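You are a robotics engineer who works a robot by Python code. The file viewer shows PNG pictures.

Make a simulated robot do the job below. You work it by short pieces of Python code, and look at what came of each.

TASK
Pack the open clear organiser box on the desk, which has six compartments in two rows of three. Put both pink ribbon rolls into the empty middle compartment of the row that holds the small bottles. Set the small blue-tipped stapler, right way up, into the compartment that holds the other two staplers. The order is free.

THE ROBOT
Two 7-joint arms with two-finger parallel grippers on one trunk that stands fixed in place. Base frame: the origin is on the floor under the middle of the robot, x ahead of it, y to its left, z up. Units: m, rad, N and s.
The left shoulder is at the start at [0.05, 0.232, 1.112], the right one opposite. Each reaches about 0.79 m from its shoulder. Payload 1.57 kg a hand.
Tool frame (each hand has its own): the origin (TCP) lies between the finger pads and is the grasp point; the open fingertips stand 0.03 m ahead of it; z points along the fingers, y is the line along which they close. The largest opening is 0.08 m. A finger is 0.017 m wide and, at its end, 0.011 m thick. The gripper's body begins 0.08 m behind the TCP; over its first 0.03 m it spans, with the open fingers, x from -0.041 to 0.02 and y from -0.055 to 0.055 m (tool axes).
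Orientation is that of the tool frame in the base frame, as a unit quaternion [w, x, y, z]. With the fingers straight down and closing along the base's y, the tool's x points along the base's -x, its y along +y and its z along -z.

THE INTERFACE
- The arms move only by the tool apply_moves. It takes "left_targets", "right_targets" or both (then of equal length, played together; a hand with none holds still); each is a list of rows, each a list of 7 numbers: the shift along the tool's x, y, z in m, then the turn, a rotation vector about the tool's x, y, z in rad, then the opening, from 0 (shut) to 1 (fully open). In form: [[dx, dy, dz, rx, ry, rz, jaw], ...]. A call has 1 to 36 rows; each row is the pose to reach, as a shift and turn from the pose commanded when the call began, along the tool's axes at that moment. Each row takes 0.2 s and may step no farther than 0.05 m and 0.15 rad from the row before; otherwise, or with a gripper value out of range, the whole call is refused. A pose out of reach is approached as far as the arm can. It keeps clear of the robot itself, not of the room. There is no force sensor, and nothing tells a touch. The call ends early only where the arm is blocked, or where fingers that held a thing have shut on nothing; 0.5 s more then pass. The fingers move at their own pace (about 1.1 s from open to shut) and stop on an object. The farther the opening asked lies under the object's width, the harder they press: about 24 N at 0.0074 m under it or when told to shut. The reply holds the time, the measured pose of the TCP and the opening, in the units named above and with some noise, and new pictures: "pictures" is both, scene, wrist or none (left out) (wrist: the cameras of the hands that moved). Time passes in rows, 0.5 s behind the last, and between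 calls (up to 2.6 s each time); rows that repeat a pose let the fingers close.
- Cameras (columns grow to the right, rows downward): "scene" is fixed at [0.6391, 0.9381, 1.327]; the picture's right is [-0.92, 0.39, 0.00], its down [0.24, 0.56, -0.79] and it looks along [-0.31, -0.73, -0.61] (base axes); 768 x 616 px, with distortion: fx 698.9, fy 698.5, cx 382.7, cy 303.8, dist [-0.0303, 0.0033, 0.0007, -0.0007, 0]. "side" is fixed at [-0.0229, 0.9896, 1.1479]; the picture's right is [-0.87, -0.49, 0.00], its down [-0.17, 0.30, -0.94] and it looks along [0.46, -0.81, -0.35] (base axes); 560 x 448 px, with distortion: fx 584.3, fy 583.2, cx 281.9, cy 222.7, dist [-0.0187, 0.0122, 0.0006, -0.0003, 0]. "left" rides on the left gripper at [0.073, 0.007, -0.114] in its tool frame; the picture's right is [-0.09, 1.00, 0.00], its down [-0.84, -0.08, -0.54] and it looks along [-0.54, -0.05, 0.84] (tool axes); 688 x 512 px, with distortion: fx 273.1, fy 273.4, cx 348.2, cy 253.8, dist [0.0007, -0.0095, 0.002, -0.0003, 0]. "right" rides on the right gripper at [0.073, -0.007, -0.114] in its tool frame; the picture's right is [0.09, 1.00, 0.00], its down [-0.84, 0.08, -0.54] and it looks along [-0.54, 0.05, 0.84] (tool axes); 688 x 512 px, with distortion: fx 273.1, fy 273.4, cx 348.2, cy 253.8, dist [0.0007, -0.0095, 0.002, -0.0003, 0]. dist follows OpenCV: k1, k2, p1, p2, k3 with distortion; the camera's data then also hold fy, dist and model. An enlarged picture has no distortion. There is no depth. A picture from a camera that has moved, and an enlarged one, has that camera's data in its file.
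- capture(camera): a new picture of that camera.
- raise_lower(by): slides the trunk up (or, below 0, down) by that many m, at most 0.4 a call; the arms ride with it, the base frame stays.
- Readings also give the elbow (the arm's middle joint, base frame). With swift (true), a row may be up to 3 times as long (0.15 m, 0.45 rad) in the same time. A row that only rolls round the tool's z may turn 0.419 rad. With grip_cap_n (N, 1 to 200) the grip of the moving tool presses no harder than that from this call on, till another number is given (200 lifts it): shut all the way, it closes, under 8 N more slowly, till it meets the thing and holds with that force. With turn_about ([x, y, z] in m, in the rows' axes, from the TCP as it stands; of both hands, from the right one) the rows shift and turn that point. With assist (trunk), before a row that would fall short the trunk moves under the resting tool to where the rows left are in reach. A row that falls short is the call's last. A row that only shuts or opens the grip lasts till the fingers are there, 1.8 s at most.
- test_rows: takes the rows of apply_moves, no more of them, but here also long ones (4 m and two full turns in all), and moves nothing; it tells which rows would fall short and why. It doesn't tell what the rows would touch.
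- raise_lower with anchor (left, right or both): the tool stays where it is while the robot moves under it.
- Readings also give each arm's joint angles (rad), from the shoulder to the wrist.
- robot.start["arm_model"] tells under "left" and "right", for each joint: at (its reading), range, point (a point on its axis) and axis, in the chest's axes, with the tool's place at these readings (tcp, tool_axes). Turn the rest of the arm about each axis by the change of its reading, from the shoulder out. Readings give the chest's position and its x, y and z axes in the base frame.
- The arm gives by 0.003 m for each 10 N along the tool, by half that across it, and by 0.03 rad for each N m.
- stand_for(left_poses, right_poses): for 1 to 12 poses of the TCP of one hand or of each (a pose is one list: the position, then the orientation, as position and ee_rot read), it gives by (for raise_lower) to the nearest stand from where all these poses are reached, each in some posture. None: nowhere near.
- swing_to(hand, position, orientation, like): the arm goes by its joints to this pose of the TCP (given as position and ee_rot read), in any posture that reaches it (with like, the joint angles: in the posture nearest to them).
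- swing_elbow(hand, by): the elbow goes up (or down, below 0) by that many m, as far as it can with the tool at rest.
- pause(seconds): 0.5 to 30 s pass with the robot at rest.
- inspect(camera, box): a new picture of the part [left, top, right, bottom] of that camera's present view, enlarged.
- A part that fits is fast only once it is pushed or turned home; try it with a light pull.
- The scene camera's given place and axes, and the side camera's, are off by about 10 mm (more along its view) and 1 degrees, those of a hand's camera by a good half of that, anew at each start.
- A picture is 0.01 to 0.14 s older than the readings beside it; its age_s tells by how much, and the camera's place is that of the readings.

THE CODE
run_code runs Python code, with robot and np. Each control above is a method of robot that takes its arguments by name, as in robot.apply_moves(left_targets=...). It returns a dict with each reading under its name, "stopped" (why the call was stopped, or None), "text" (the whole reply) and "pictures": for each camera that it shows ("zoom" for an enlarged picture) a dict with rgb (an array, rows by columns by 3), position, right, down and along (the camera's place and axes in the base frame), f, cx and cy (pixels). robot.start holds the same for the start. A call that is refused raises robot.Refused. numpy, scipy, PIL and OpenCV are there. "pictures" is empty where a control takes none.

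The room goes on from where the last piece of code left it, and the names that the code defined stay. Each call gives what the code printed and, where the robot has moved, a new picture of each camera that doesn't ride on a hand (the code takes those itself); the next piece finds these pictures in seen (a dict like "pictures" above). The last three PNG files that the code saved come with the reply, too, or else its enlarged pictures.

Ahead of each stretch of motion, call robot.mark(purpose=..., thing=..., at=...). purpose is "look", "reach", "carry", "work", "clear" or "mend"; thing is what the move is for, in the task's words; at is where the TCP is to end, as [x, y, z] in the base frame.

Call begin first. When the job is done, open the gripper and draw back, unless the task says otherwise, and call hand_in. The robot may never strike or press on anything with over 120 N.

Request:
begin()

```text
The code runs in /workdir/runs/start0.
clock: 0.0
left_position: [0.3136, 0.3625, 1.0318]
left_ee_rot: [0.0, -0.001, 1.0, 0.0]
left_width: 0.0799
left_joint angles: [0.044, 1.97, 0.209, 2.105, 2.042, -1.574, 0.569]
left_elbow: [0.0604, 0.5022, 1.2309]
right_position: [0.4057, 0.0654, 1.0193]
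right_ee_rot: [0.0, 0.0, 1.0, 0.0]
right_width: 0.0801
right_joint angles: [1.815, -0.016, -1.477, 1.344, -1.351, 1.71, -1.754]
right_elbow: [0.337, -0.2059, 1.1886]
trunk travel left (down, up): [-0.281, 0.162]
chest position: [0.0005, -0.0001, 1.1124]
chest axes: [[1.0, 0.0004, 0.0], [-0.0004, 1.0, 0.0], [0.0, 0.0, 1.0]]
at 0 s; pictures: scene, side
```

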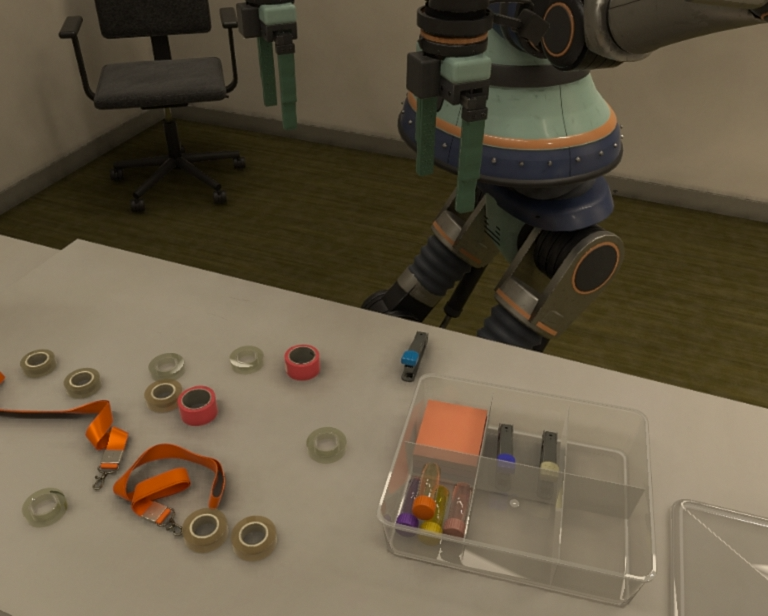

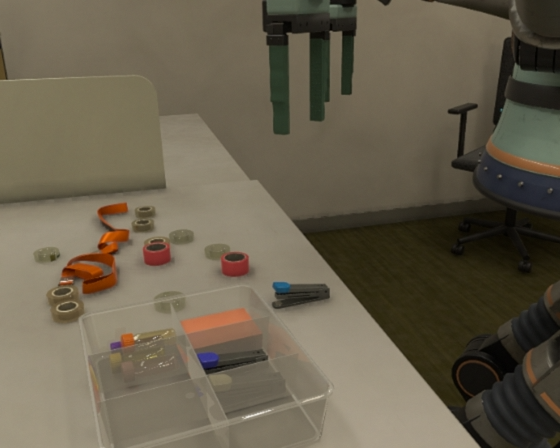

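```python
import json
from PIL import Image
print(robot.start.keys())
print(robot.start['text'])
print(robot.start['arm_model'])
for k,v in robot.start['pictures'].items():
    print(k,{a:b for a,b in v.items() if a!='rgb'})
L=robot.capture(camera='left');R=robot.capture(camera='right')
print(L['text'])
for n,c in (('left',L),('right',R)):
    p=c['pictures'][n]
    print({a:b for a,b in p.items() if a!='rgb'})
    Image.fromarray(p['rgb']).save(n+'0.png')
```

```text
dict_keys(['stopped', 'text', 'clock', 'left_position', 'left_ee_rot', 'left_width', 'left_joint angles', 'left_elbow', 'right_position', 'right_ee_rot', 'right_width', 'right_joint angles', 'right_elbow', 'trunk travel left (down, up)', 'chest position', 'chest axes', 'pictures', 'arm_model'])
clock: 0.0
left_position: [0.3136, 0.3625, 1.0318]
left_ee_rot: [0.0, -0.001, 1.0, 0.0]
left_width: 0.0799
left_joint angles: [0.044, 1.97, 0.209, 2.105, 2.042, -1.574, 0.569]
left_elbow: [0.0604, 0.5022, 1.2309]
right_position: [0.4057, 0.0654, 1.0193]
right_ee_rot: [0.0, 0.0, 1.0, 0.0]
right_width: 0.0801
right_joint angles: [1.815, -0.016, -1.477, 1.344, -1.351, 1.71, -1.754]
right_elbow: [0.337, -0.2059, 1.1886]
trunk travel left (down, up): [-0.281, 0.162]
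chest position: [0.0005, -0.0001, 1.1124]
chest axes: [[1.0, 0.0004, 0.0], [-0.0004, 1.0, 0.0], [0.0, 0.0, 1.0]]
{'left': {'at': [0.04346, 1.9703, 0.21031, 2.10452, 2.04186, -1.57499, 0.56933], 'range': [[-1.15192, 2.96706], [-0.40143, 2.56563], [-2.56563, 2.56563], [0.03491, 2.51327], [-2.86234, 2.86234], [-2.00713, 2.00713], [-3.00197, 3.00197]], 'point': [[0.05, 0.1677, 0.0], [0.05, 0.2321, 0.0], [0.0485, 0.3135, 0.0343], [0.0644, 0.5018, 0.1192], [0.1508, 0.4677, 0.1286], [0.3141, 0.3633, 0.1294], [0.3141, 0.3633, 0.0744]], 'axis': [[0.0, -1.0, 0.0], [0.9991, 0.0, 0.0434], [0.0169, -0.9212, -0.3887], [0.2477, 0.3805, -0.891], [-0.8426, 0.5386, -0.0043], [-0.5386, -0.8426, -0.0002], [-0.0002, -0.0001, 1.0]], 'slides': [False, False, False, False, False, False, False], 'tcp': [0.3141, 0.3633, -0.0806], 'tool_axes': [[-1.0, -0.0006, -0.0002], [-0.0006, 1.0, 0.0001], [0.0002, 0.0001, -1.0]]}, 'right': {'at': [1.81549, -0.01588, -1.47637, 1.34408, -1.35054, 1.71095, -1.75406], 'range': [[-1.15192, 2.96706], [-0.40143, 2.56563], [-2.56563, 2.56563], [0.03491, 2.51327], [-2.86234, 2.86234], [-2.00713, 2.00713], [-3.00197, 3.00197]], 'point': [[0.05, -0.1677, 0.0], [0.05, -0.2321, 0.0], [0.1357, -0.2307, 0.0214], [0.3349, -0.2075, 0.0731], [0.3705, -0.1229, 0.0902], [0.4056, 0.0658, 0.1173], [0.4056, 0.0658, 0.0623]], 'axis': [[0.0, -1.0, 0.0], [0.2423, 0.0, -0.9702], [0.9701, 0.0158, 0.2422], [-0.2397, -0.0943, 0.9662], [0.1809, 0.9735, 0.1399], [-0.9832, 0.1827, -0.0001], [0.0001, 0.0002, -1.0]], 'slides': [False, False, False, False, False, False, False], 'tcp': [0.4056, 0.0658, -0.0927], 'tool_axes': [[-1.0, 0.0004, -0.0001], [0.0004, 1.0, 0.0002], [0.0001, 0.0002, -1.0]]}}
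scene {'position': array([0.6391, 0.9381, 1.327 ]), 'right': array([-0.9204,  0.391 ,  0.    ]), 'down': array([ 0.2398,  0.5646, -0.7897]), 'along': array([-0.3088, -0.7269, -0.6134]), 'f': 698.9, 'cx': 382.7, 'cy': 303.8, 'fy': 698.5, 'dist': array([-0.0303,  0.0033,  0.0007, -0.0007,  0.    ]), 'model': 'radial', 'age_s': 0.051}
right {'position': array([0.3325, 0.0592, 1.1334]), 'right': array([-0.0929,  0.9956,  0.0017]), 'down': array([0.8364, 0.0772, 0.5426]), 'along': array([ 0.5402,  0.0518, -0.84  ]), 'f': 273.1, 'cx': 348.2, 'cy': 253.8, 'fy': 273.4, 'dist': array([ 0.0007, -0.0095,  0.002 , -0.0003,  0.    ]), 'model': 'radial', 'age_s': 0.036}
left {'position': array([0.2427, 0.3698, 1.1467]), 'right': array([8.950e-02, 9.959e-01, 2.000e-04]), 'down': array([ 0.8368, -0.0753,  0.5424]), 'along': array([ 0.5402, -0.0484, -0.8401]), 'f': 273.1, 'cx': 348.2, 'cy': 253.8, 'fy': 273.4, 'dist': array([ 0.0007, -0.0095,  0.002 , -0.0003,  0.    ]), 'model': 'radial', 'age_s': 0.021}
side {'position': array([-0.0229,  0.9896,  1.1479]), 'right': array([-0.8689, -0.495 ,  0.    ]), 'down': array([-0.1723,  0.3025, -0.9375]), 'along': array([ 0.4641, -0.8145, -0.3481]), 'f': 584.3, 'cx': 281.9, 'cy': 222.7, 'fy': 583.2, 'dist': array([-0.0187,  0.0122,  0.0006, -0.0003,  0.    ]), 'model': 'radial', 'age_s': 0.078}
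taken
{'position': array([0.2427, 0.3698, 1.1467]), 'right': array([8.950e-02, 9.959e-01, 2.000e-04]), 'down': array([ 0.8368, -0.0753,  0.5424]), 'along': array([ 0.5402, -0.0484, -0.8401]), 'f': 273.1, 'cx': 348.2, 'cy': 253.8, 'fy': 273.4, 'dist': array([ 0.0007, -0.0095,  0.002 , -0.0003,  0.    ]), 'model': 'radial', 'age_s': 0.021}
{'position': array([0.3325, 0.0592, 1.1334]), 'right': array([-0.0929,  0.9956,  0.0017]), 'down': array([0.8364, 0.0772, 0.5426]), 'along': array([ 0.5402,  0.0518, -0.84  ]), 'f': 273.1, 'cx': 348.2, 'cy': 253.8, 'fy': 273.4, 'dist': array([ 0.0007, -0.0095,  0.002 , -0.0003,  0.    ]), 'model': 'radial', 'age_s': 0.036}
at 0 s; pictures: left0.png, right0.png
```

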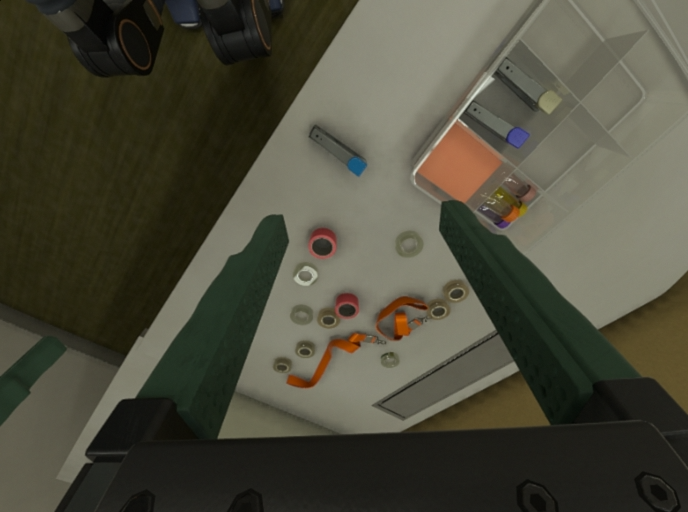

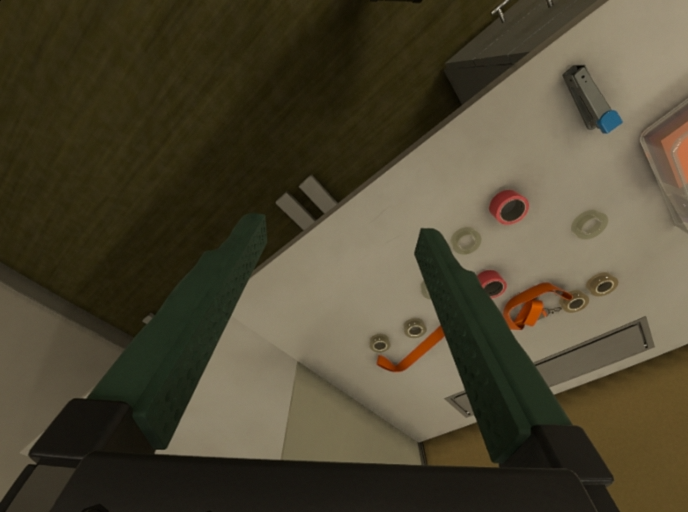

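```python
Z={}
def zoom(cam,box,name):
    r=robot.inspect(camera=cam,box=box)
    p=r['pictures']['zoom']; Z[name]=p
    Image.fromarray(p['rgb']).save(name+'.png')
    print(name,p['rgb'].shape,{a:b for a,b in p.items() if a!='rgb'})
    return p
P0={k:v for k,v in robot.start['pictures'].items()}
P0['left']=L['pictures']['left'];P0['right']=R['pictures']['right']
zoom('scene',[360,350,680,610],'sbox')
zoom('side',[60,250,350,448],'dbox')
zoom('left',[400,0,688,250],'lbox')
```

```text
sbox (614, 768, 3) {'position': array([0.6391, 0.9381, 1.327 ]), 'right': array([-0.9204,  0.391 ,  0.    ]), 'down': array([ 0.2398,  0.5646, -0.7897]), 'along': array([-0.3088, -0.7269, -0.6134]), 'f': 1630.2, 'cx': 59.5, 'cy': -107.9, 'age_s': 0.051}
dbox (445, 560, 3) {'position': array([-0.0229,  0.9896,  1.1479]), 'right': array([-0.8689, -0.495 ,  0.    ]), 'down': array([-0.1723,  0.3025, -0.9375]), 'along': array([ 0.4641, -0.8145, -0.3481]), 'f': 1124.6, 'cx': 428.5, 'cy': 7.4, 'age_s': 0.078}
lbox (510, 688, 3) {'position': array([0.2427, 0.3698, 1.1467]), 'right': array([8.950e-02, 9.959e-01, 2.000e-04]), 'down': array([ 0.8368, -0.0753,  0.5424]), 'along': array([ 0.5402, -0.0484, -0.8401]), 'f': 508.3, 'cx': -20.5, 'cy': 516.6, 'age_s': 0.021}
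at 0 s; pictures: sbox.png, dbox.png, lbox.png
```

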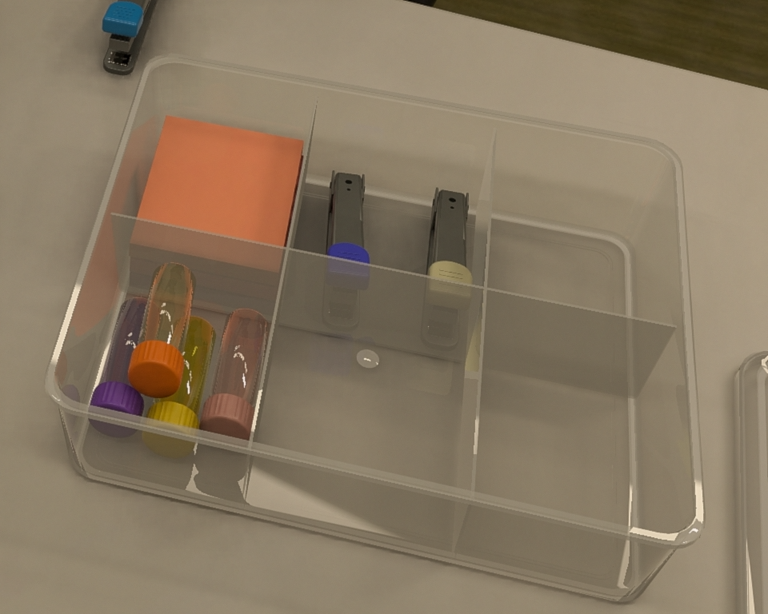

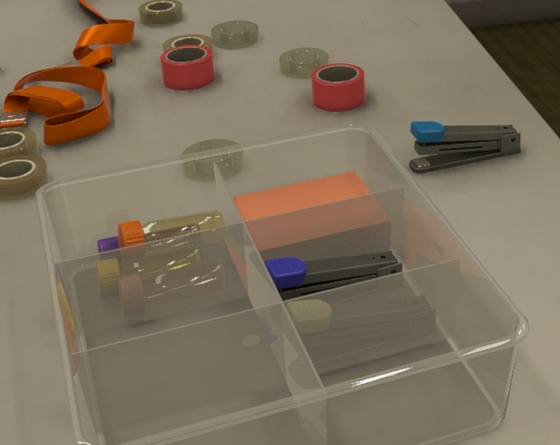

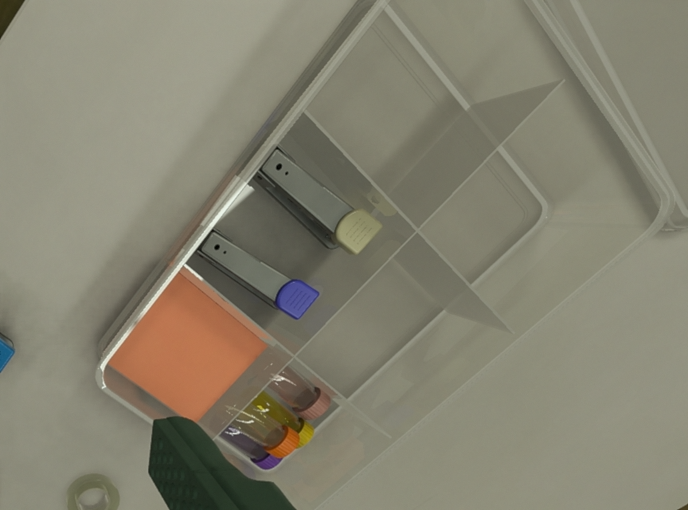

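```python
zoom('scene',[350,305,480,409],'sst')
zoom('side',[255,260,348,334],'dst')
zoom('left',[280,105,395,191],'lst')
```

```text
sst (614, 768, 3) {'position': array([0.6391, 0.9381, 1.327 ]), 'right': array([-0.9204,  0.391 ,  0.    ]), 'down': array([ 0.2398,  0.5646, -0.7897]), 'along': array([-0.3088, -0.7269, -0.6134]), 'f': 4119.7, 'cx': 192.9, 'cy': -7.0, 'age_s': 0.051}
dst (445, 560, 3) {'position': array([-0.0229,  0.9896,  1.1479]), 'right': array([-0.8689, -0.495 ,  0.    ]), 'down': array([-0.1723,  0.3025, -0.9375]), 'along': array([ 0.4641, -0.8145, -0.3481]), 'f': 3507.9, 'cx': 162.1, 'cy': -224.5, 'age_s': 0.078}
lst (510, 688, 3) {'position': array([0.2427, 0.3698, 1.1467]), 'right': array([8.950e-02, 9.959e-01, 2.000e-04]), 'down': array([ 0.8368, -0.0753,  0.5424]), 'along': array([ 0.5402, -0.0484, -0.8401]), 'f': 1608.8, 'cx': 407.0, 'cy': 879.6, 'age_s': 0.021}
at 0 s; pictures: sst.png, dst.png, lst.png
```

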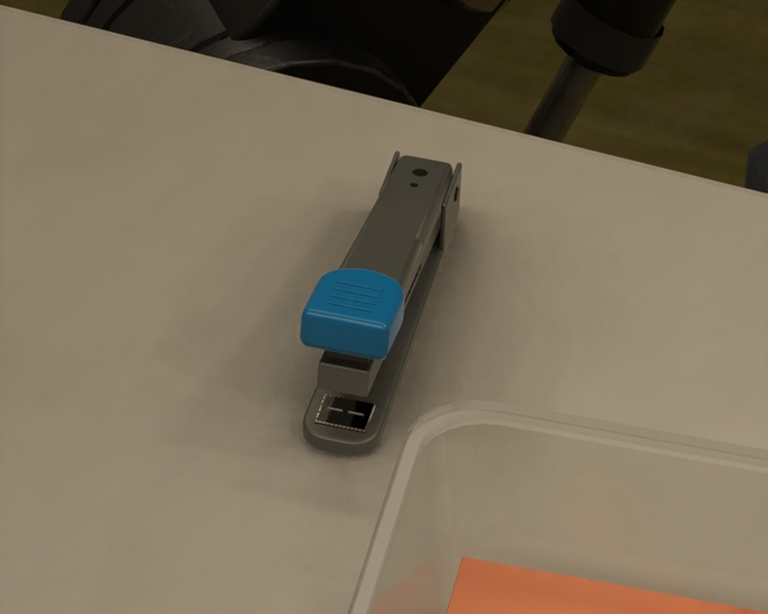

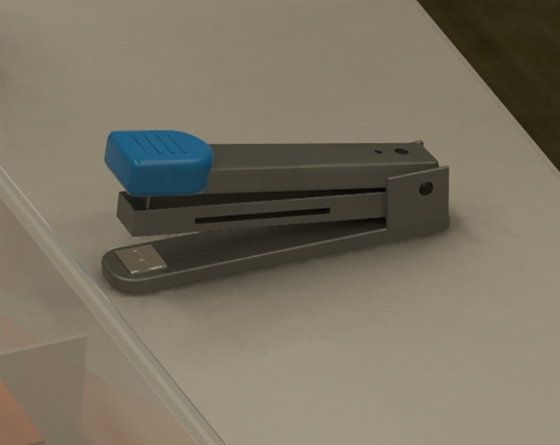

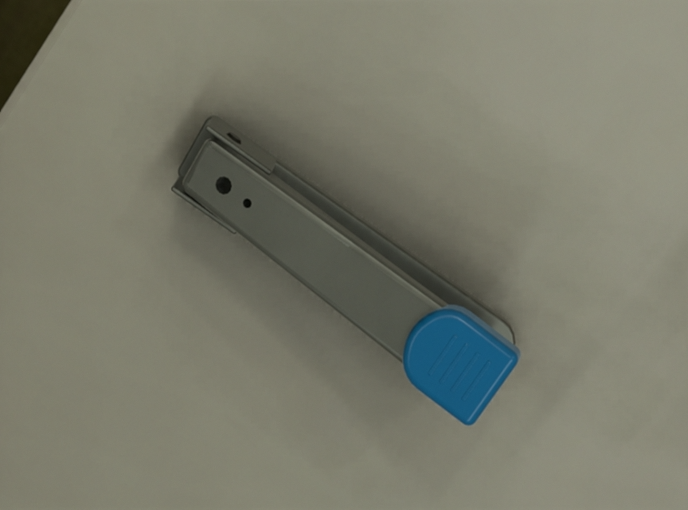

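```python
zoom('scene',[130,310,360,480],'sro')
zoom('side',[120,195,270,315],'dro')
zoom('left',[270,215,480,375],'lro')
```

```text
sro (614, 768, 3) {'position': array([0.6391, 0.9381, 1.327 ]), 'right': array([-0.9204,  0.391 ,  0.    ]), 'down': array([ 0.2398,  0.5646, -0.7897]), 'along': array([-0.3088, -0.7269, -0.6134]), 'f': 2321.3, 'cx': 843.3, 'cy': 2.7, 'age_s': 0.051}
dro (445, 560, 3) {'position': array([-0.0229,  0.9896,  1.1479]), 'right': array([-0.8689, -0.495 ,  0.    ]), 'down': array([-0.1723,  0.3025, -0.9375]), 'along': array([ 0.4641, -0.8145, -0.3481]), 'f': 2162.5, 'cx': 601.9, 'cy': 102.8, 'age_s': 0.078}
lro (510, 688, 3) {'position': array([0.2427, 0.3698, 1.1467]), 'right': array([8.950e-02, 9.959e-01, 2.000e-04]), 'down': array([ 0.8368, -0.0753,  0.5424]), 'along': array([ 0.5402, -0.0484, -0.8401]), 'f': 870.9, 'cx': 258.2, 'cy': 124.0, 'age_s': 0.021}
at 0 s; pictures: sro.png, dro.png, lro.png
```

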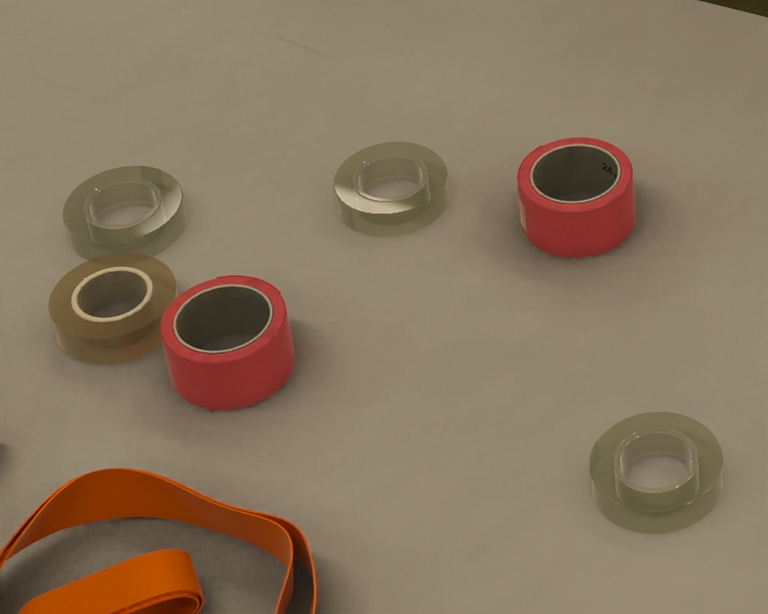

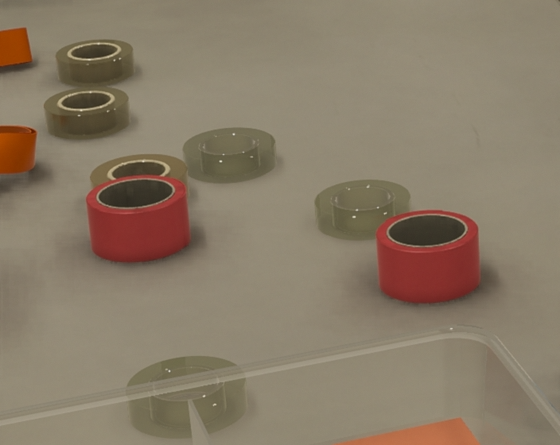

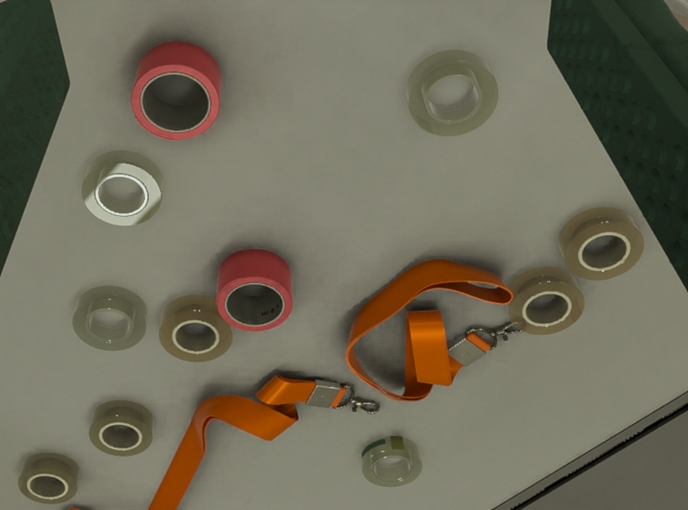

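```python
zoom('right',[535,55,650,141],'rst')
zoom('right',[360,170,640,380],'rro')
zoom('scene',[220,0,520,240],'sfing')
```

```text
rst (510, 688, 3) {'position': array([0.3325, 0.0592, 1.1334]), 'right': array([-0.0929,  0.9956,  0.0017]), 'down': array([0.8364, 0.0772, 0.5426]), 'along': array([ 0.5402,  0.0518, -0.84  ]), 'f': 1489.0, 'cx': -1022.6, 'cy': 1129.1, 'age_s': 0.036}
rro (510, 688, 3) {'position': array([0.3325, 0.0592, 1.1334]), 'right': array([-0.0929,  0.9956,  0.0017]), 'down': array([0.8364, 0.0772, 0.5426]), 'along': array([ 0.5402,  0.0518, -0.84  ]), 'f': 652.8, 'cx': -24.9, 'cy': 205.0, 'age_s': 0.036}
sfing (614, 768, 3) {'position': array([0.6391, 0.9381, 1.327 ]), 'right': array([-0.9204,  0.391 ,  0.    ]), 'down': array([ 0.2398,  0.5646, -0.7897]), 'along': array([-0.3088, -0.7269, -0.6134]), 'f': 1770.2, 'cx': 416.0, 'cy': 776.1, 'age_s': 0.051}
at 0 s; pictures: rst.png, rro.png, sfing.png
```

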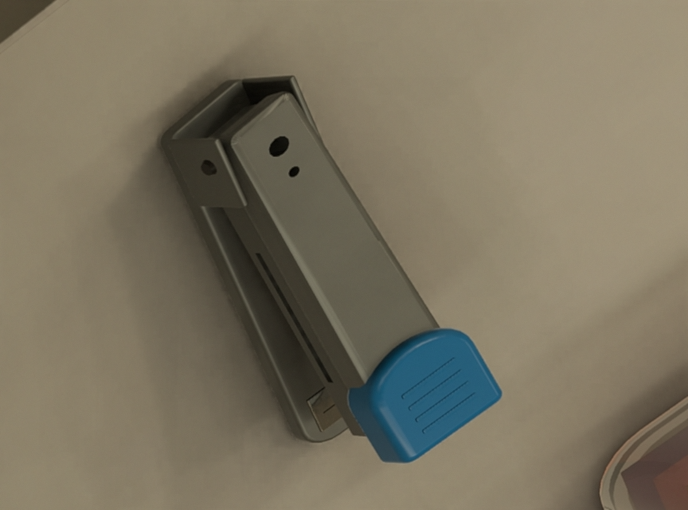

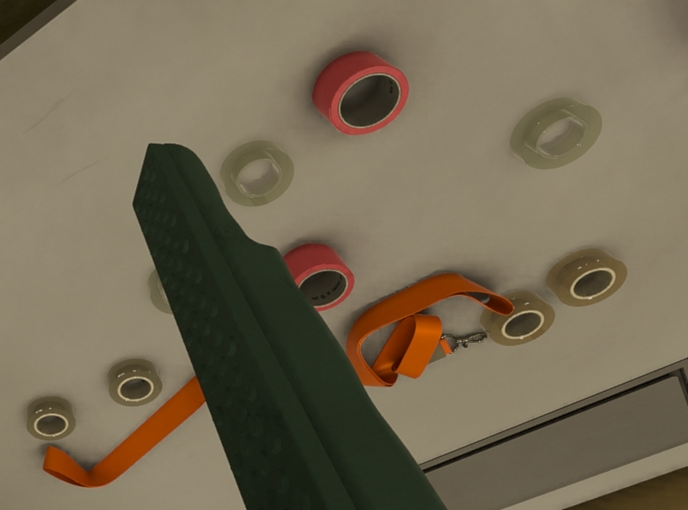

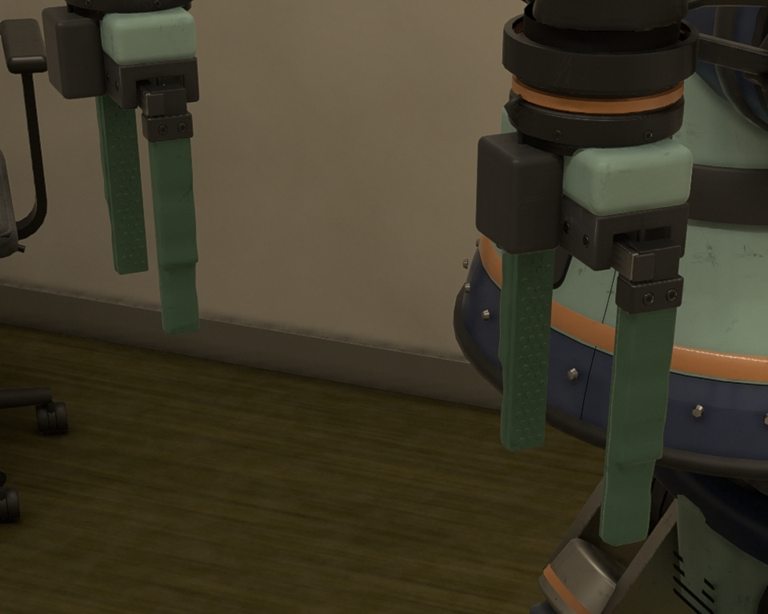

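```python
zoom('scene',[460,385,610,505],'s2')
zoom('side',[175,320,325,440],'d2')
zoom('left',[445,45,600,165],'l2')
```

```text
s2 (614, 768, 3) {'position': array([0.6391, 0.9381, 1.327 ]), 'right': array([-0.9204,  0.391 ,  0.    ]), 'down': array([ 0.2398,  0.5646, -0.7897]), 'along': array([-0.3088, -0.7269, -0.6134]), 'f': 3546.6, 'cx': -392.7, 'cy': -412.7, 'age_s': 0.051}
d2 (445, 560, 3) {'position': array([-0.0229,  0.9896,  1.1479]), 'right': array([-0.8689, -0.495 ,  0.    ]), 'down': array([-0.1723,  0.3025, -0.9375]), 'along': array([ 0.4641, -0.8145, -0.3481]), 'f': 2158.1, 'cx': 397.9, 'cy': -360.3, 'age_s': 0.078}
l2 (510, 688, 3) {'position': array([0.2427, 0.3698, 1.1467]), 'right': array([8.950e-02, 9.959e-01, 2.000e-04]), 'down': array([ 0.8368, -0.0753,  0.5424]), 'along': array([ 0.5402, -0.0484, -0.8401]), 'f': 1107.9, 'cx': -376.6, 'cy': 870.5, 'age_s': 0.021}
at 0 s; pictures: s2.png, d2.png, l2.png
```

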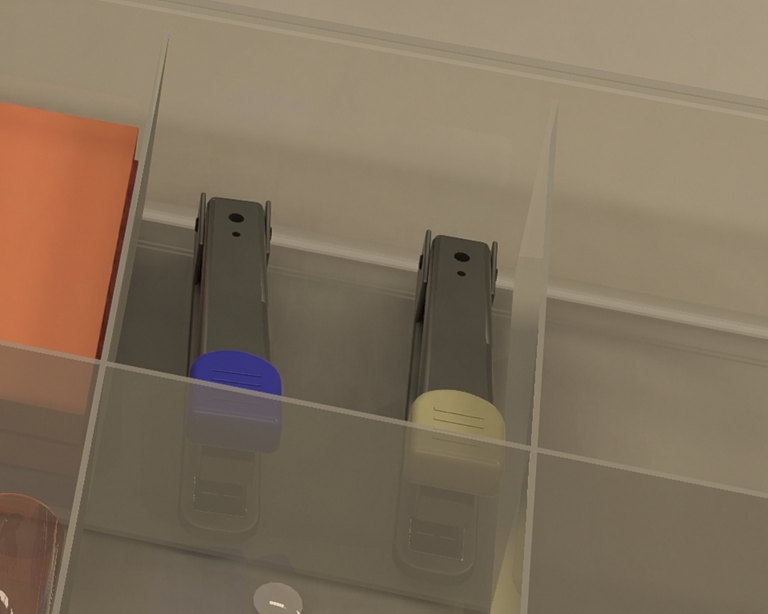

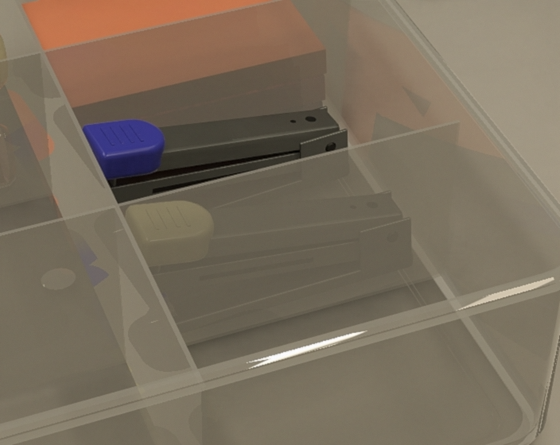

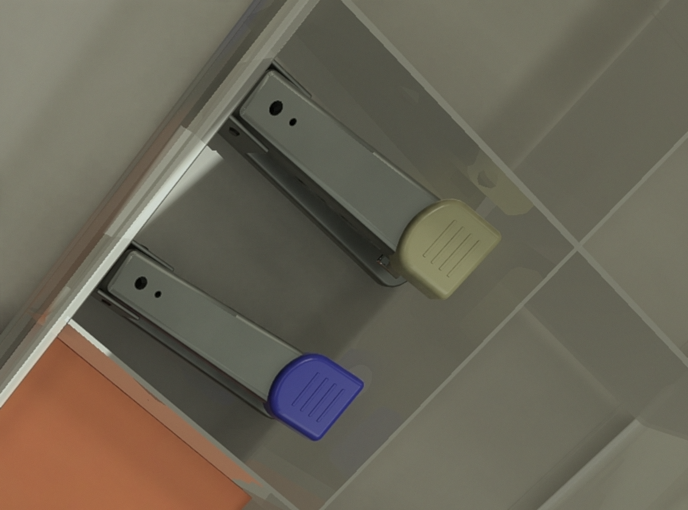

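```python
zoom('side',[220,0,410,152],'dfing')
zoom('scene',[0,320,370,616],'sfar')
zoom('side',[20,220,160,332],'dfar')
```

```text
dfing (445, 560, 3) {'position': array([-0.0229,  0.9896,  1.1479]), 'right': array([-0.8689, -0.495 ,  0.    ]), 'down': array([-0.1723,  0.3025, -0.9375]), 'along': array([ 0.4641, -0.8145, -0.3481]), 'f': 1699.0, 'cx': 183.1, 'cy': 651.5, 'age_s': 0.078}
sfar (614, 768, 3) {'position': array([0.6391, 0.9381, 1.327 ]), 'right': array([-0.9204,  0.391 ,  0.    ]), 'down': array([ 0.2398,  0.5646, -0.7897]), 'along': array([-0.3088, -0.7269, -0.6134]), 'f': 1430.5, 'cx': 793.5, 'cy': -33.2, 'age_s': 0.051}
dfar (445, 560, 3) {'position': array([-0.0229,  0.9896,  1.1479]), 'right': array([-0.8689, -0.495 ,  0.    ]), 'down': array([-0.1723,  0.3025, -0.9375]), 'along': array([ 0.4641, -0.8145, -0.3481]), 'f': 2312.4, 'cx': 1041.2, 'cy': 10.8, 'age_s': 0.078}
at 0 s; pictures: dfing.png, sfar.png, dfar.png
```

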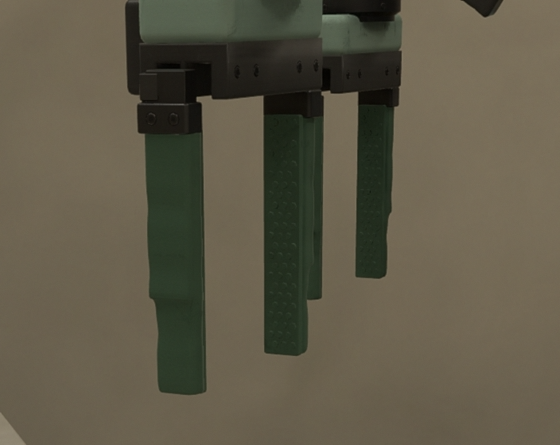

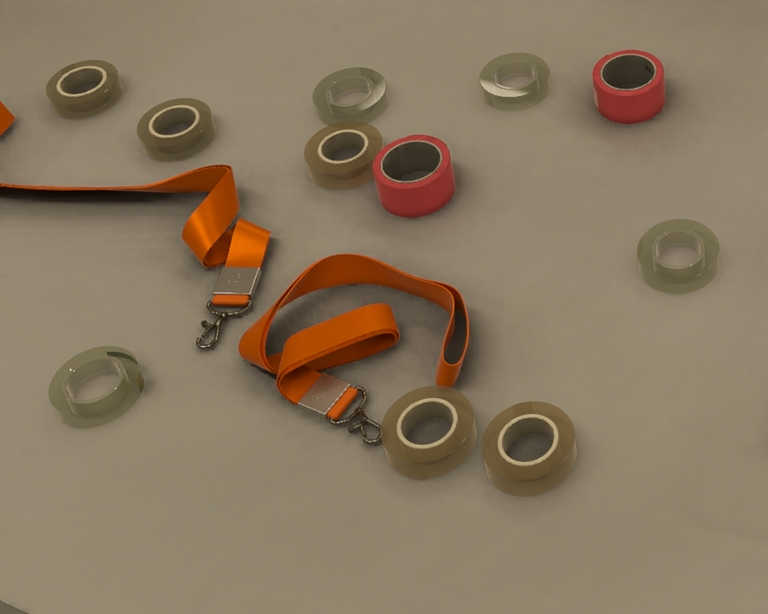

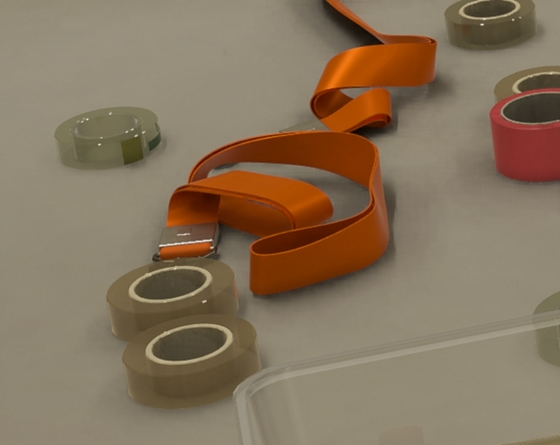

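```python
zoom('left',[250,150,480,320],'lf')
zoom('right',[225,160,455,330],'rf')
zoom('scene',[430,450,630,610],'s3')
```

```text
lf (510, 688, 3) {'position': array([0.2427, 0.3698, 1.1467]), 'right': array([8.950e-02, 9.959e-01, 2.000e-04]), 'down': array([ 0.8368, -0.0753,  0.5424]), 'along': array([ 0.5402, -0.0484, -0.8401]), 'f': 815.0, 'cx': 293.3, 'cy': 311.6, 'age_s': 0.021}
rf (510, 688, 3) {'position': array([0.3325, 0.0592, 1.1334]), 'right': array([-0.0929,  0.9956,  0.0017]), 'down': array([0.8364, 0.0772, 0.5426]), 'along': array([ 0.5402,  0.0518, -0.84  ]), 'f': 815.2, 'cx': 368.3, 'cy': 281.7, 'age_s': 0.036}
s3 (614, 768, 3) {'position': array([0.6391, 0.9381, 1.327 ]), 'right': array([-0.9204,  0.391 ,  0.    ]), 'down': array([ 0.2398,  0.5646, -0.7897]), 'along': array([-0.3088, -0.7269, -0.6134]), 'f': 2639.4, 'cx': -177.3, 'cy': -553.1, 'age_s': 0.051}
at 0 s; pictures: lf.png, rf.png, s3.png
```

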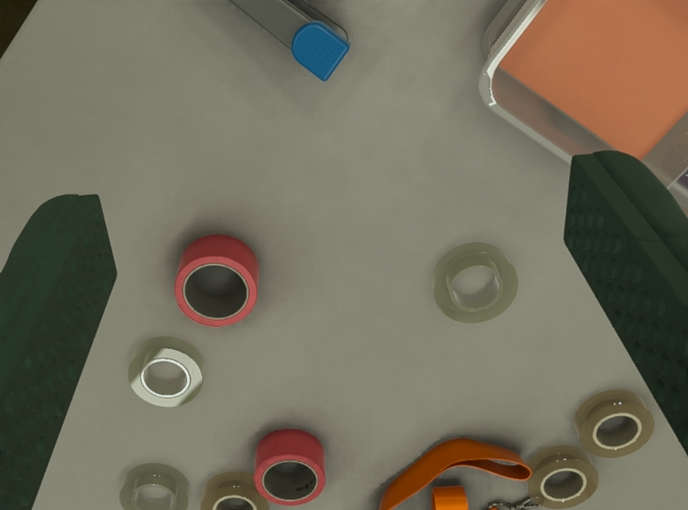

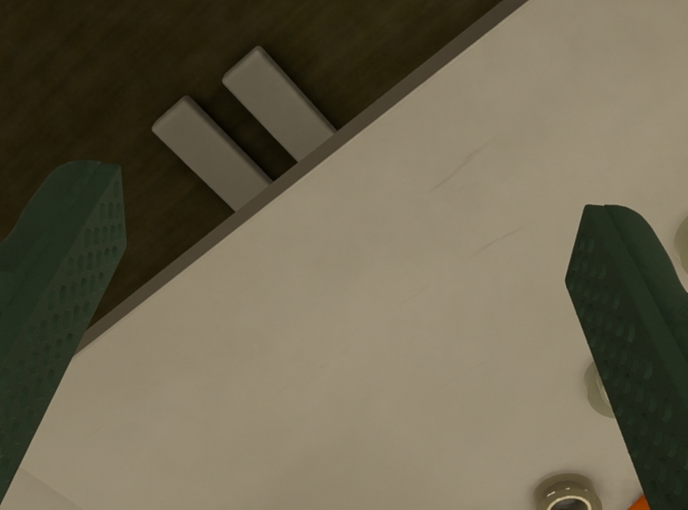

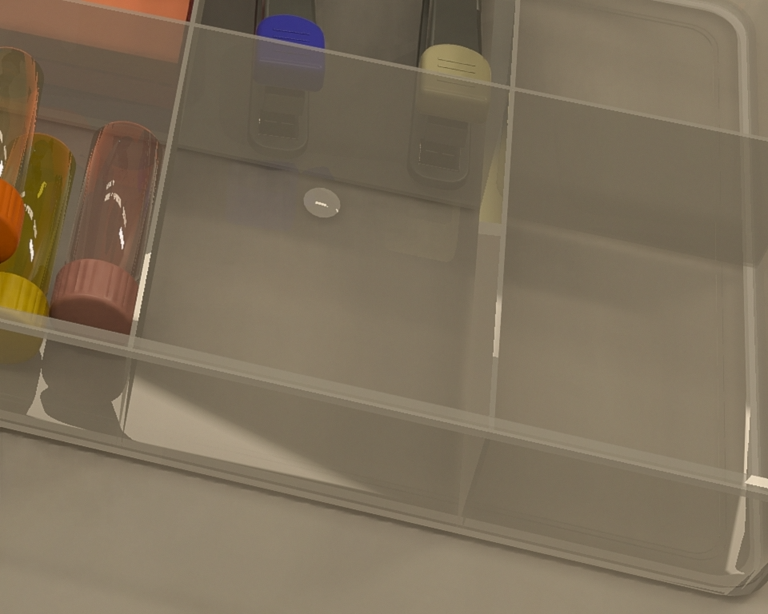

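```python
from scipy.spatial.transform import Rotation as Rot
from scipy.optimize import least_squares
np.set_printoptions(precision=4,suppress=True,linewidth=150)
camof={n:{'s':'scene','d':'side','l':'left','r':'right'}[n[0]] for n in Z}
def Rm(p):
    M=np.array([p['right'],p['down'],p['along']]).T
    u,s,vt=np.linalg.svd(M);return u@vt
CAMS=['scene','side','left','right']
corr={c:np.zeros(6) for c in CAMS}
def campose(n,cr=None):
    p=Z[n];c=(cr or corr)[camof[n]]
    M=Rm(p)
    return p['position']+M@c[:3], M@Rot.from_rotvec(c[3:]).as_matrix()
def proj(n,X,cr=None):
    o,M=campose(n,cr);p=Z[n]
    v=(np.array(X)-o)@M
    return np.stack([p['cx']+p['f']*v[...,0]/v[...,2],p['cy']+p['f']*v[...,1]/v[...,2]],-1)
def ray(n,uv,cr=None):
    o,M=campose(n,cr);p=Z[n]
    d=M@np.array([(uv[0]-p['cx'])/p['f'],(uv[1]-p['cy'])/p['f'],1]);return o,d/np.linalg.norm(d)
def tri(ob,cr=None):
    A=np.zeros((3,3));b=np.zeros(3)
    for n,uv in ob.items():
        o,d=ray(n,uv,cr);Q=np.eye(3)-np.outer(d,d);A+=Q;b+=Q@o
    return np.linalg.solve(A,b)
def onz(n,uv,z):
    o,d=ray(n,uv);return o+d*(z-o[2])/d[2]
obs={
'h1':dict(sst=(419.5,172.5),dst=(401.5,151),lst=(223.5,185),rst=(279,146)),
'h2':dict(sst=(414,185),dst=(378,152),lst=(247,203),rst=(294,171.5)),
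'A':dict(sro=(575,173),dro=(427,230),lro=(175,102),rro=(369,101)),
'B':dict(sro=(223,318),dro=(136,192.5),lro=(254,304),rro=(323,288)),
't0':dict(sro=(112,294),lro=(195,337)),
't1':dict(dro=(94,51),lro=(46,487),rro=(50,423),sfar=(82,81)),
't2':dict(dro=(86,101),lro=(120,436),rro=(134,388),sfar=(174,121.5)),
't3':dict(lro=(546,309),rro=(522,324),sfar=(427,423),dfar=(170,285)),
't4':dict(lro=(604,251),rro=(594,284),sfar=(528.5,439.5),dfar=(189.5,343.5)),
'b1':dict(s2=(236,217.5),d2=(310.5,119),l2=(141,283)),
'b2':dict(s2=(236,234),d2=(293,121),l2=(157.5,294)),
'y1':dict(s2=(462,257),d2=(371,204),l2=(276,108)),
'y2':dict(s2=(461.5,273.5),d2=(353,207),l2=(292.5,122)),
'x2':dict(s2=(534,450),d2=(117,205),l2=(578,246)),
'x1':dict(s2=(104,363),d2=(44,53),lbox=(295,356)),
}
lp=np.array(robot.start['left_position']);rp=np.array(robot.start['right_position'])
known=[('sfing',(528,449),lp+[0,-.04,-.03],1),('sfing',(133,273),rp+[0,-.04,-.03],1),
('sfing',(628,543),lp+[0,.048,-.03],2),('sfing',(182,331),rp+[0,.048,-.03],2),
('dfing',(281,354),lp+[0,-.04,-.03],1),('dfing',(368,277),rp+[0,-.04,-.03],1),('dfing',(177,393),lp+[0,.048,-.03],3),
('lf',(98,195),lp+[-.0085,-.04,-.03],4),('lf',(117,275),lp+[.0085,-.04,-.03],4),('lf',(572,156),lp+[-.0085,.04,-.03],4),('lf',(563,239),lp+[.0085,.04,-.03],4),
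('rf',(121,165),rp+[-.0085,-.04,-.03],4),('rf',(126,245),rp+[.0085,-.04,-.03],4),('rf',(585,205),rp+[-.0085,.04,-.03],4),('rf',(565,282),rp+[.0085,.04,-.03],4)]
for n,uv,X,s in known: print(n,uv,proj(n,X))
def BA(obs,known,verbose=True):
    global corr,PT
    names=list(obs)
    def un(x):
        return {c:x[6*i:6*i+6] for i,c in enumerate(CAMS)},x[24:].reshape(-1,3)
    def res(x):
        cr,X=un(x);r=[]
        for c in CAMS:
            k=1 if c in('scene','side') else .55
            r+=list(cr[c]/(k*np.array([.006,.006,.012,.011,.011,.011])))
        for nm,Xi in zip(names,X):
            for n,uv in obs[nm].items():
                s=0.0006 if camof[n] in('scene','side') else 0.0012
                r+=list((proj(n,Xi,cr)-uv)/Z[n]['f']/s)
        for n,uv,Xk,s in known:
            r+=list((proj(n,Xk,cr)-uv)/Z[n]['f']/(s*0.0012))
        return np.array(r)
    x0=np.concatenate([np.zeros(24)]+[tri(obs[k]) for k in names])
    sol=least_squares(res,x0,loss='soft_l1',x_scale=0.01)
    corr,X=un(sol.x);PT=dict(zip(names,X))
    sd=np.sqrt(np.diag(np.linalg.inv(sol.jac.T@sol.jac)))[24:].reshape(-1,3)
    if verbose:
        for c in CAMS:print(c,corr[c])
        for k,s in zip(names,sd):print(k,PT[k],s,{n:np.round(proj(n,PT[k])-uv,1).tolist() for n,uv in obs[k].items()})
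        for n,uv,Xk,s in known: print(n,np.round(proj(n,Xk)-uv,1),end='; ')
BA(obs,known)
```

```text
sfing (528, 449) [555.4753 376.3347]
sfing (133, 273) [149.2701 204.1255]
sfing (628, 543) [657.6379 467.6007]
sfing (182, 331) [199.1684 262.5819]
dfing (281, 354) [268.815 373.465]
dfing (368, 277) [354.5658 297.1223]
dfing (177, 393) [168.8195 410.7335]
lf (98, 195) [ 78.6035 193.7142]
lf (117, 275) [ 97.8457 269.6549]
lf (572, 156) [495.2556 158.8388]
lf (563, 239) [491.4864 238.5471]
rf (121, 165) [157.3828 140.6587]
rf (126, 245) [161.3537 219.5147]
rf (585, 205) [572.8861 176.1223]
rf (565, 282) [553.9889 251.0841]
scene [ 0.0025 -0.0081 -0.0164  0.0235  0.011  -0.0043]
side [-0.0002  0.0011  0.0118 -0.0064 -0.0085  0.0143]
left [-0.0079 -0.0019  0.017   0.0007 -0.0026 -0.0037]
right [ 0.0019 -0.0061  0.0146  0.0025  0.0017 -0.0021]
h1 [0.3063 0.3159 0.7684] [0.001  0.0009 0.001 ] {'sst': [0.4, 0.2], 'dst': [-0.6, 0.5], 'lst': [-1.0, 0.1], 'rst': [0.3, 0.1]}
h2 [0.3101 0.3205 0.7693] [0.001  0.0009 0.001 ] {'sst': [-0.2, 0.5], 'dst': [-0.3, 0.2], 'lst': [-0.7, 0.1], 'rst': [0.3, -0.0]}
A [0.4642 0.3004 0.7726] [0.0011 0.0009 0.0012] {'sro': [0.1, 0.2], 'dro': [-0.0, 0.4], 'lro': [-0.4, 0.8], 'rro': [0.1, -0.2]}
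B [0.6007 0.3267 0.7726] [0.0014 0.0011 0.0016] {'sro': [1.1, -0.3], 'dro': [-0.3, 0.3], 'lro': [0.4, 0.6], 'rro': [-0.5, 0.0]}
t0 [0.6345 0.2878 0.7622] [0.0015 0.0012 0.0018] {'sro': [0.0, 0.0], 'lro': [-0.0, 0.0]}
t1 [0.7719 0.1663 0.761 ] [0.0018 0.0013 0.002 ] {'dro': [0.3, -0.0], 'lro': [0.1, -0.9], 'rro': [-0.0, 0.8], 'sfar': [-0.0, 0.0]}
t2 [0.7231 0.2262 0.7608] [0.0017 0.0012 0.0019] {'dro': [-0.0, -0.1], 'lro': [-0.6, -0.1], 'rro': [0.3, -0.1], 'sfar': [-0.2, 0.1]}
t3 [0.6289 0.4952 0.7615] [0.0016 0.0015 0.0019] {'lro': [0.1, -0.6], 'rro': [0.1, 0.3], 'sfar': [-0.2, 0.3], 'dfar': [0.7, -0.5]}
t4 [0.5868 0.5233 0.7623] [0.0016 0.0015 0.0018] {'lro': [0.7, 0.5], 'rro': [-0.3, -0.5], 'sfar': [0.0, -0.1], 'dfar': [-0.0, -0.1]}
b1 [0.293  0.5053 0.7717] [0.0012 0.0013 0.0012] {'s2': [0.1, 0.5], 'd2': [0.0, -0.2], 'l2': [-0.1, -0.1]}
b2 [0.2962 0.5101 0.7727] [0.0012 0.0013 0.0012] {'s2': [-0.3, 0.1], 'd2': [0.2, 0.0], 'l2': [0.1, 0.0]}
y1 [0.2541 0.5344 0.772 ] [0.0013 0.0014 0.0013] {'s2': [-0.4, -0.1], 'd2': [0.8, 0.2], 'l2': [0.4, 0.5]}
y2 [0.2575 0.539  0.7727] [0.0013 0.0014 0.0013] {'s2': [-0.4, 0.3], 'd2': [0.2, -0.1], 'l2': [0.1, -0.0]}
x2 [0.2905 0.6038 0.8026] [0.0013 0.0016 0.0013] {'s2': [-0.5, -1.1], 'd2': [-0.1, 0.5], 'l2': [0.2, 0.1]}
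x1 [0.3562 0.5525 0.8022] [0.0012 0.0014 0.0013] {'s2': [0.9, 0.4], 'd2': [-1.0, -0.7], 'lbox': [-0.3, -0.3]}
sfing [ 0.1 -1.3]; sfing [ 0.5 -1. ]; sfing [-1.7 -3.9]; sfing [-0.1 -0.2]; dfing [ 0.1 -0.4]; dfing [-1.5 -0.2]; dfing [ 2.9 -0.5]; lf [ 3.1 -4.5]; lf [3.9 0.3]; lf [-1.7 -3.3]; lf [-1.8  3.2]; rf [ 2.1 -2. ]; rf [3.3 3.3]; rf [-3.5 -2.6]; rf [-4.9  1. ];
at 0 s; pictures: none, as the robot has not moved
```

```python
BA(obs,known[:7])
zoom('scene',[385,125,513,227],'stip')
zoom('side',[265,70,358,144],'dtip')
zoom('scene',[215,50,343,152],'stipr')
camof={n:{'s':'scene','d':'side','l':'left','r':'right'}[n[0]] for n in Z}
```

```text
scene [ 0.0025 -0.0106 -0.019   0.0205  0.0106 -0.0027]
side [-0.0008  0.0008  0.0106 -0.0065 -0.0085  0.0168]
left [-0.0072 -0.0005  0.0157  0.0013 -0.0033 -0.0031]
right [ 0.0019 -0.005   0.0132  0.0019  0.0002 -0.0023]
h1 [0.3068 0.3164 0.7686] [0.0013 0.0016 0.0017] {'sst': [0.3, -0.3], 'dst': [-0.1, 0.3], 'lst': [-0.2, -0.1], 'rst': [0.1, 0.3]}
h2 [0.3106 0.321  0.7695] [0.0013 0.0016 0.0017] {'sst': [-0.3, 0.0], 'dst': [0.2, -0.0], 'lst': [0.0, -0.2], 'rst': [0.1, 0.2]}
A [0.4651 0.3007 0.7731] [0.0016 0.0015 0.0018] {'sro': [-0.1, 0.1], 'dro': [-0.1, 0.2], 'lro': [-0.2, 0.5], 'rro': [0.1, -0.3]}
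B [0.6019 0.3269 0.7734] [0.0022 0.0017 0.0022] {'sro': [1.0, -0.3], 'dro': [-0.5, 0.2], 'lro': [0.4, 0.6], 'rro': [-0.5, -0.1]}
t0 [0.6357 0.2879 0.7629] [0.0024 0.0018 0.0024] {'sro': [-0.0, -0.0], 'lro': [0.0, -0.0]}
t1 [0.7734 0.1659 0.7617] [0.0031 0.0021 0.0027] {'dro': [0.2, -0.1], 'lro': [0.2, -0.7], 'rro': [-0.0, 0.4], 'sfar': [-0.0, -0.0]}
t2 [0.7246 0.226  0.7616] [0.0029 0.0019 0.0026] {'dro': [-0.2, -0.2], 'lro': [-0.6, 0.1], 'rro': [0.3, -0.4], 'sfar': [-0.2, 0.1]}
t3 [0.6302 0.4955 0.7623] [0.0026 0.0022 0.0024] {'lro': [-0.1, -0.5], 'rro': [0.2, 0.4], 'sfar': [-0.2, 0.3], 'dfar': [0.8, -0.2]}
t4 [0.588  0.5238 0.7631] [0.0024 0.0023 0.0023] {'lro': [0.4, 0.5], 'rro': [-0.1, -0.3], 'sfar': [-0.0, -0.1], 'dfar': [0.1, 0.2]}
b1 [0.2936 0.5063 0.7722] [0.0015 0.0023 0.0017] {'s2': [0.2, 0.5], 'd2': [0.0, -0.2], 'l2': [-0.1, -0.1]}
b2 [0.2968 0.5112 0.7732] [0.0015 0.0024 0.0017] {'s2': [-0.2, 0.1], 'd2': [0.1, -0.0], 'l2': [0.1, 0.0]}
y1 [0.2546 0.5355 0.7725] [0.0016 0.0025 0.0017] {'s2': [-0.1, -0.1], 'd2': [0.8, 0.2], 'l2': [0.4, 0.6]}
y2 [0.258  0.5402 0.7733] [0.0016 0.0025 0.0017] {'s2': [-0.1, 0.2], 'd2': [0.2, -0.0], 'l2': [0.1, 0.1]}
x2 [0.2911 0.605  0.8034] [0.0016 0.0028 0.0016] {'s2': [-0.4, -1.0], 'd2': [-0.4, 0.4], 'l2': [0.0, -0.2]}
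x1 [0.357  0.5534 0.803 ] [0.0015 0.0025 0.0017] {'s2': [0.8, 0.5], 'd2': [-1.3, -0.9], 'lbox': [-0.4, -0.5]}
sfing [-0.1 -0. ]; sfing [ 0.8 -0.2]; sfing [-2.2 -2.4]; sfing [0.3 0.9]; dfing [0.6 0.6]; dfing [-1.6  0.3]; dfing [3.9 0.8]; stip (614, 768, 3) {'position': array([0.6391, 0.9381, 1.327 ]), 'right': array([-0.9204,  0.391 ,  0.    ]), 'down': array([ 0.2398,  0.5646, -0.7897]), 'along': array([-0.3088, -0.7269, -0.6134]), 'f': 4177.2, 'cx': -14.0, 'cy': 1073.6, 'age_s': 0.051}
dtip (445, 560, 3) {'position': array([-0.0229,  0.9896,  1.1479]), 'right': array([-0.8689, -0.495 ,  0.    ]), 'down': array([-0.1723,  0.3025, -0.9375]), 'along': array([ 0.4641, -0.8145, -0.3481]), 'f': 3496.3, 'cx': 102.4, 'cy': 917.5, 'age_s': 0.078}
stipr (614, 768, 3) {'position': array([0.6391, 0.9381, 1.327 ]), 'right': array([-0.9204,  0.391 ,  0.    ]), 'down': array([ 0.2398,  0.5646, -0.7897]), 'along': array([-0.3088, -0.7269, -0.6134]), 'f': 4152.9, 'cx': 1003.0, 'cy': 1518.5, 'age_s': 0.051}
at 0 s; pictures: stip.png, dtip.png, stipr.png
```

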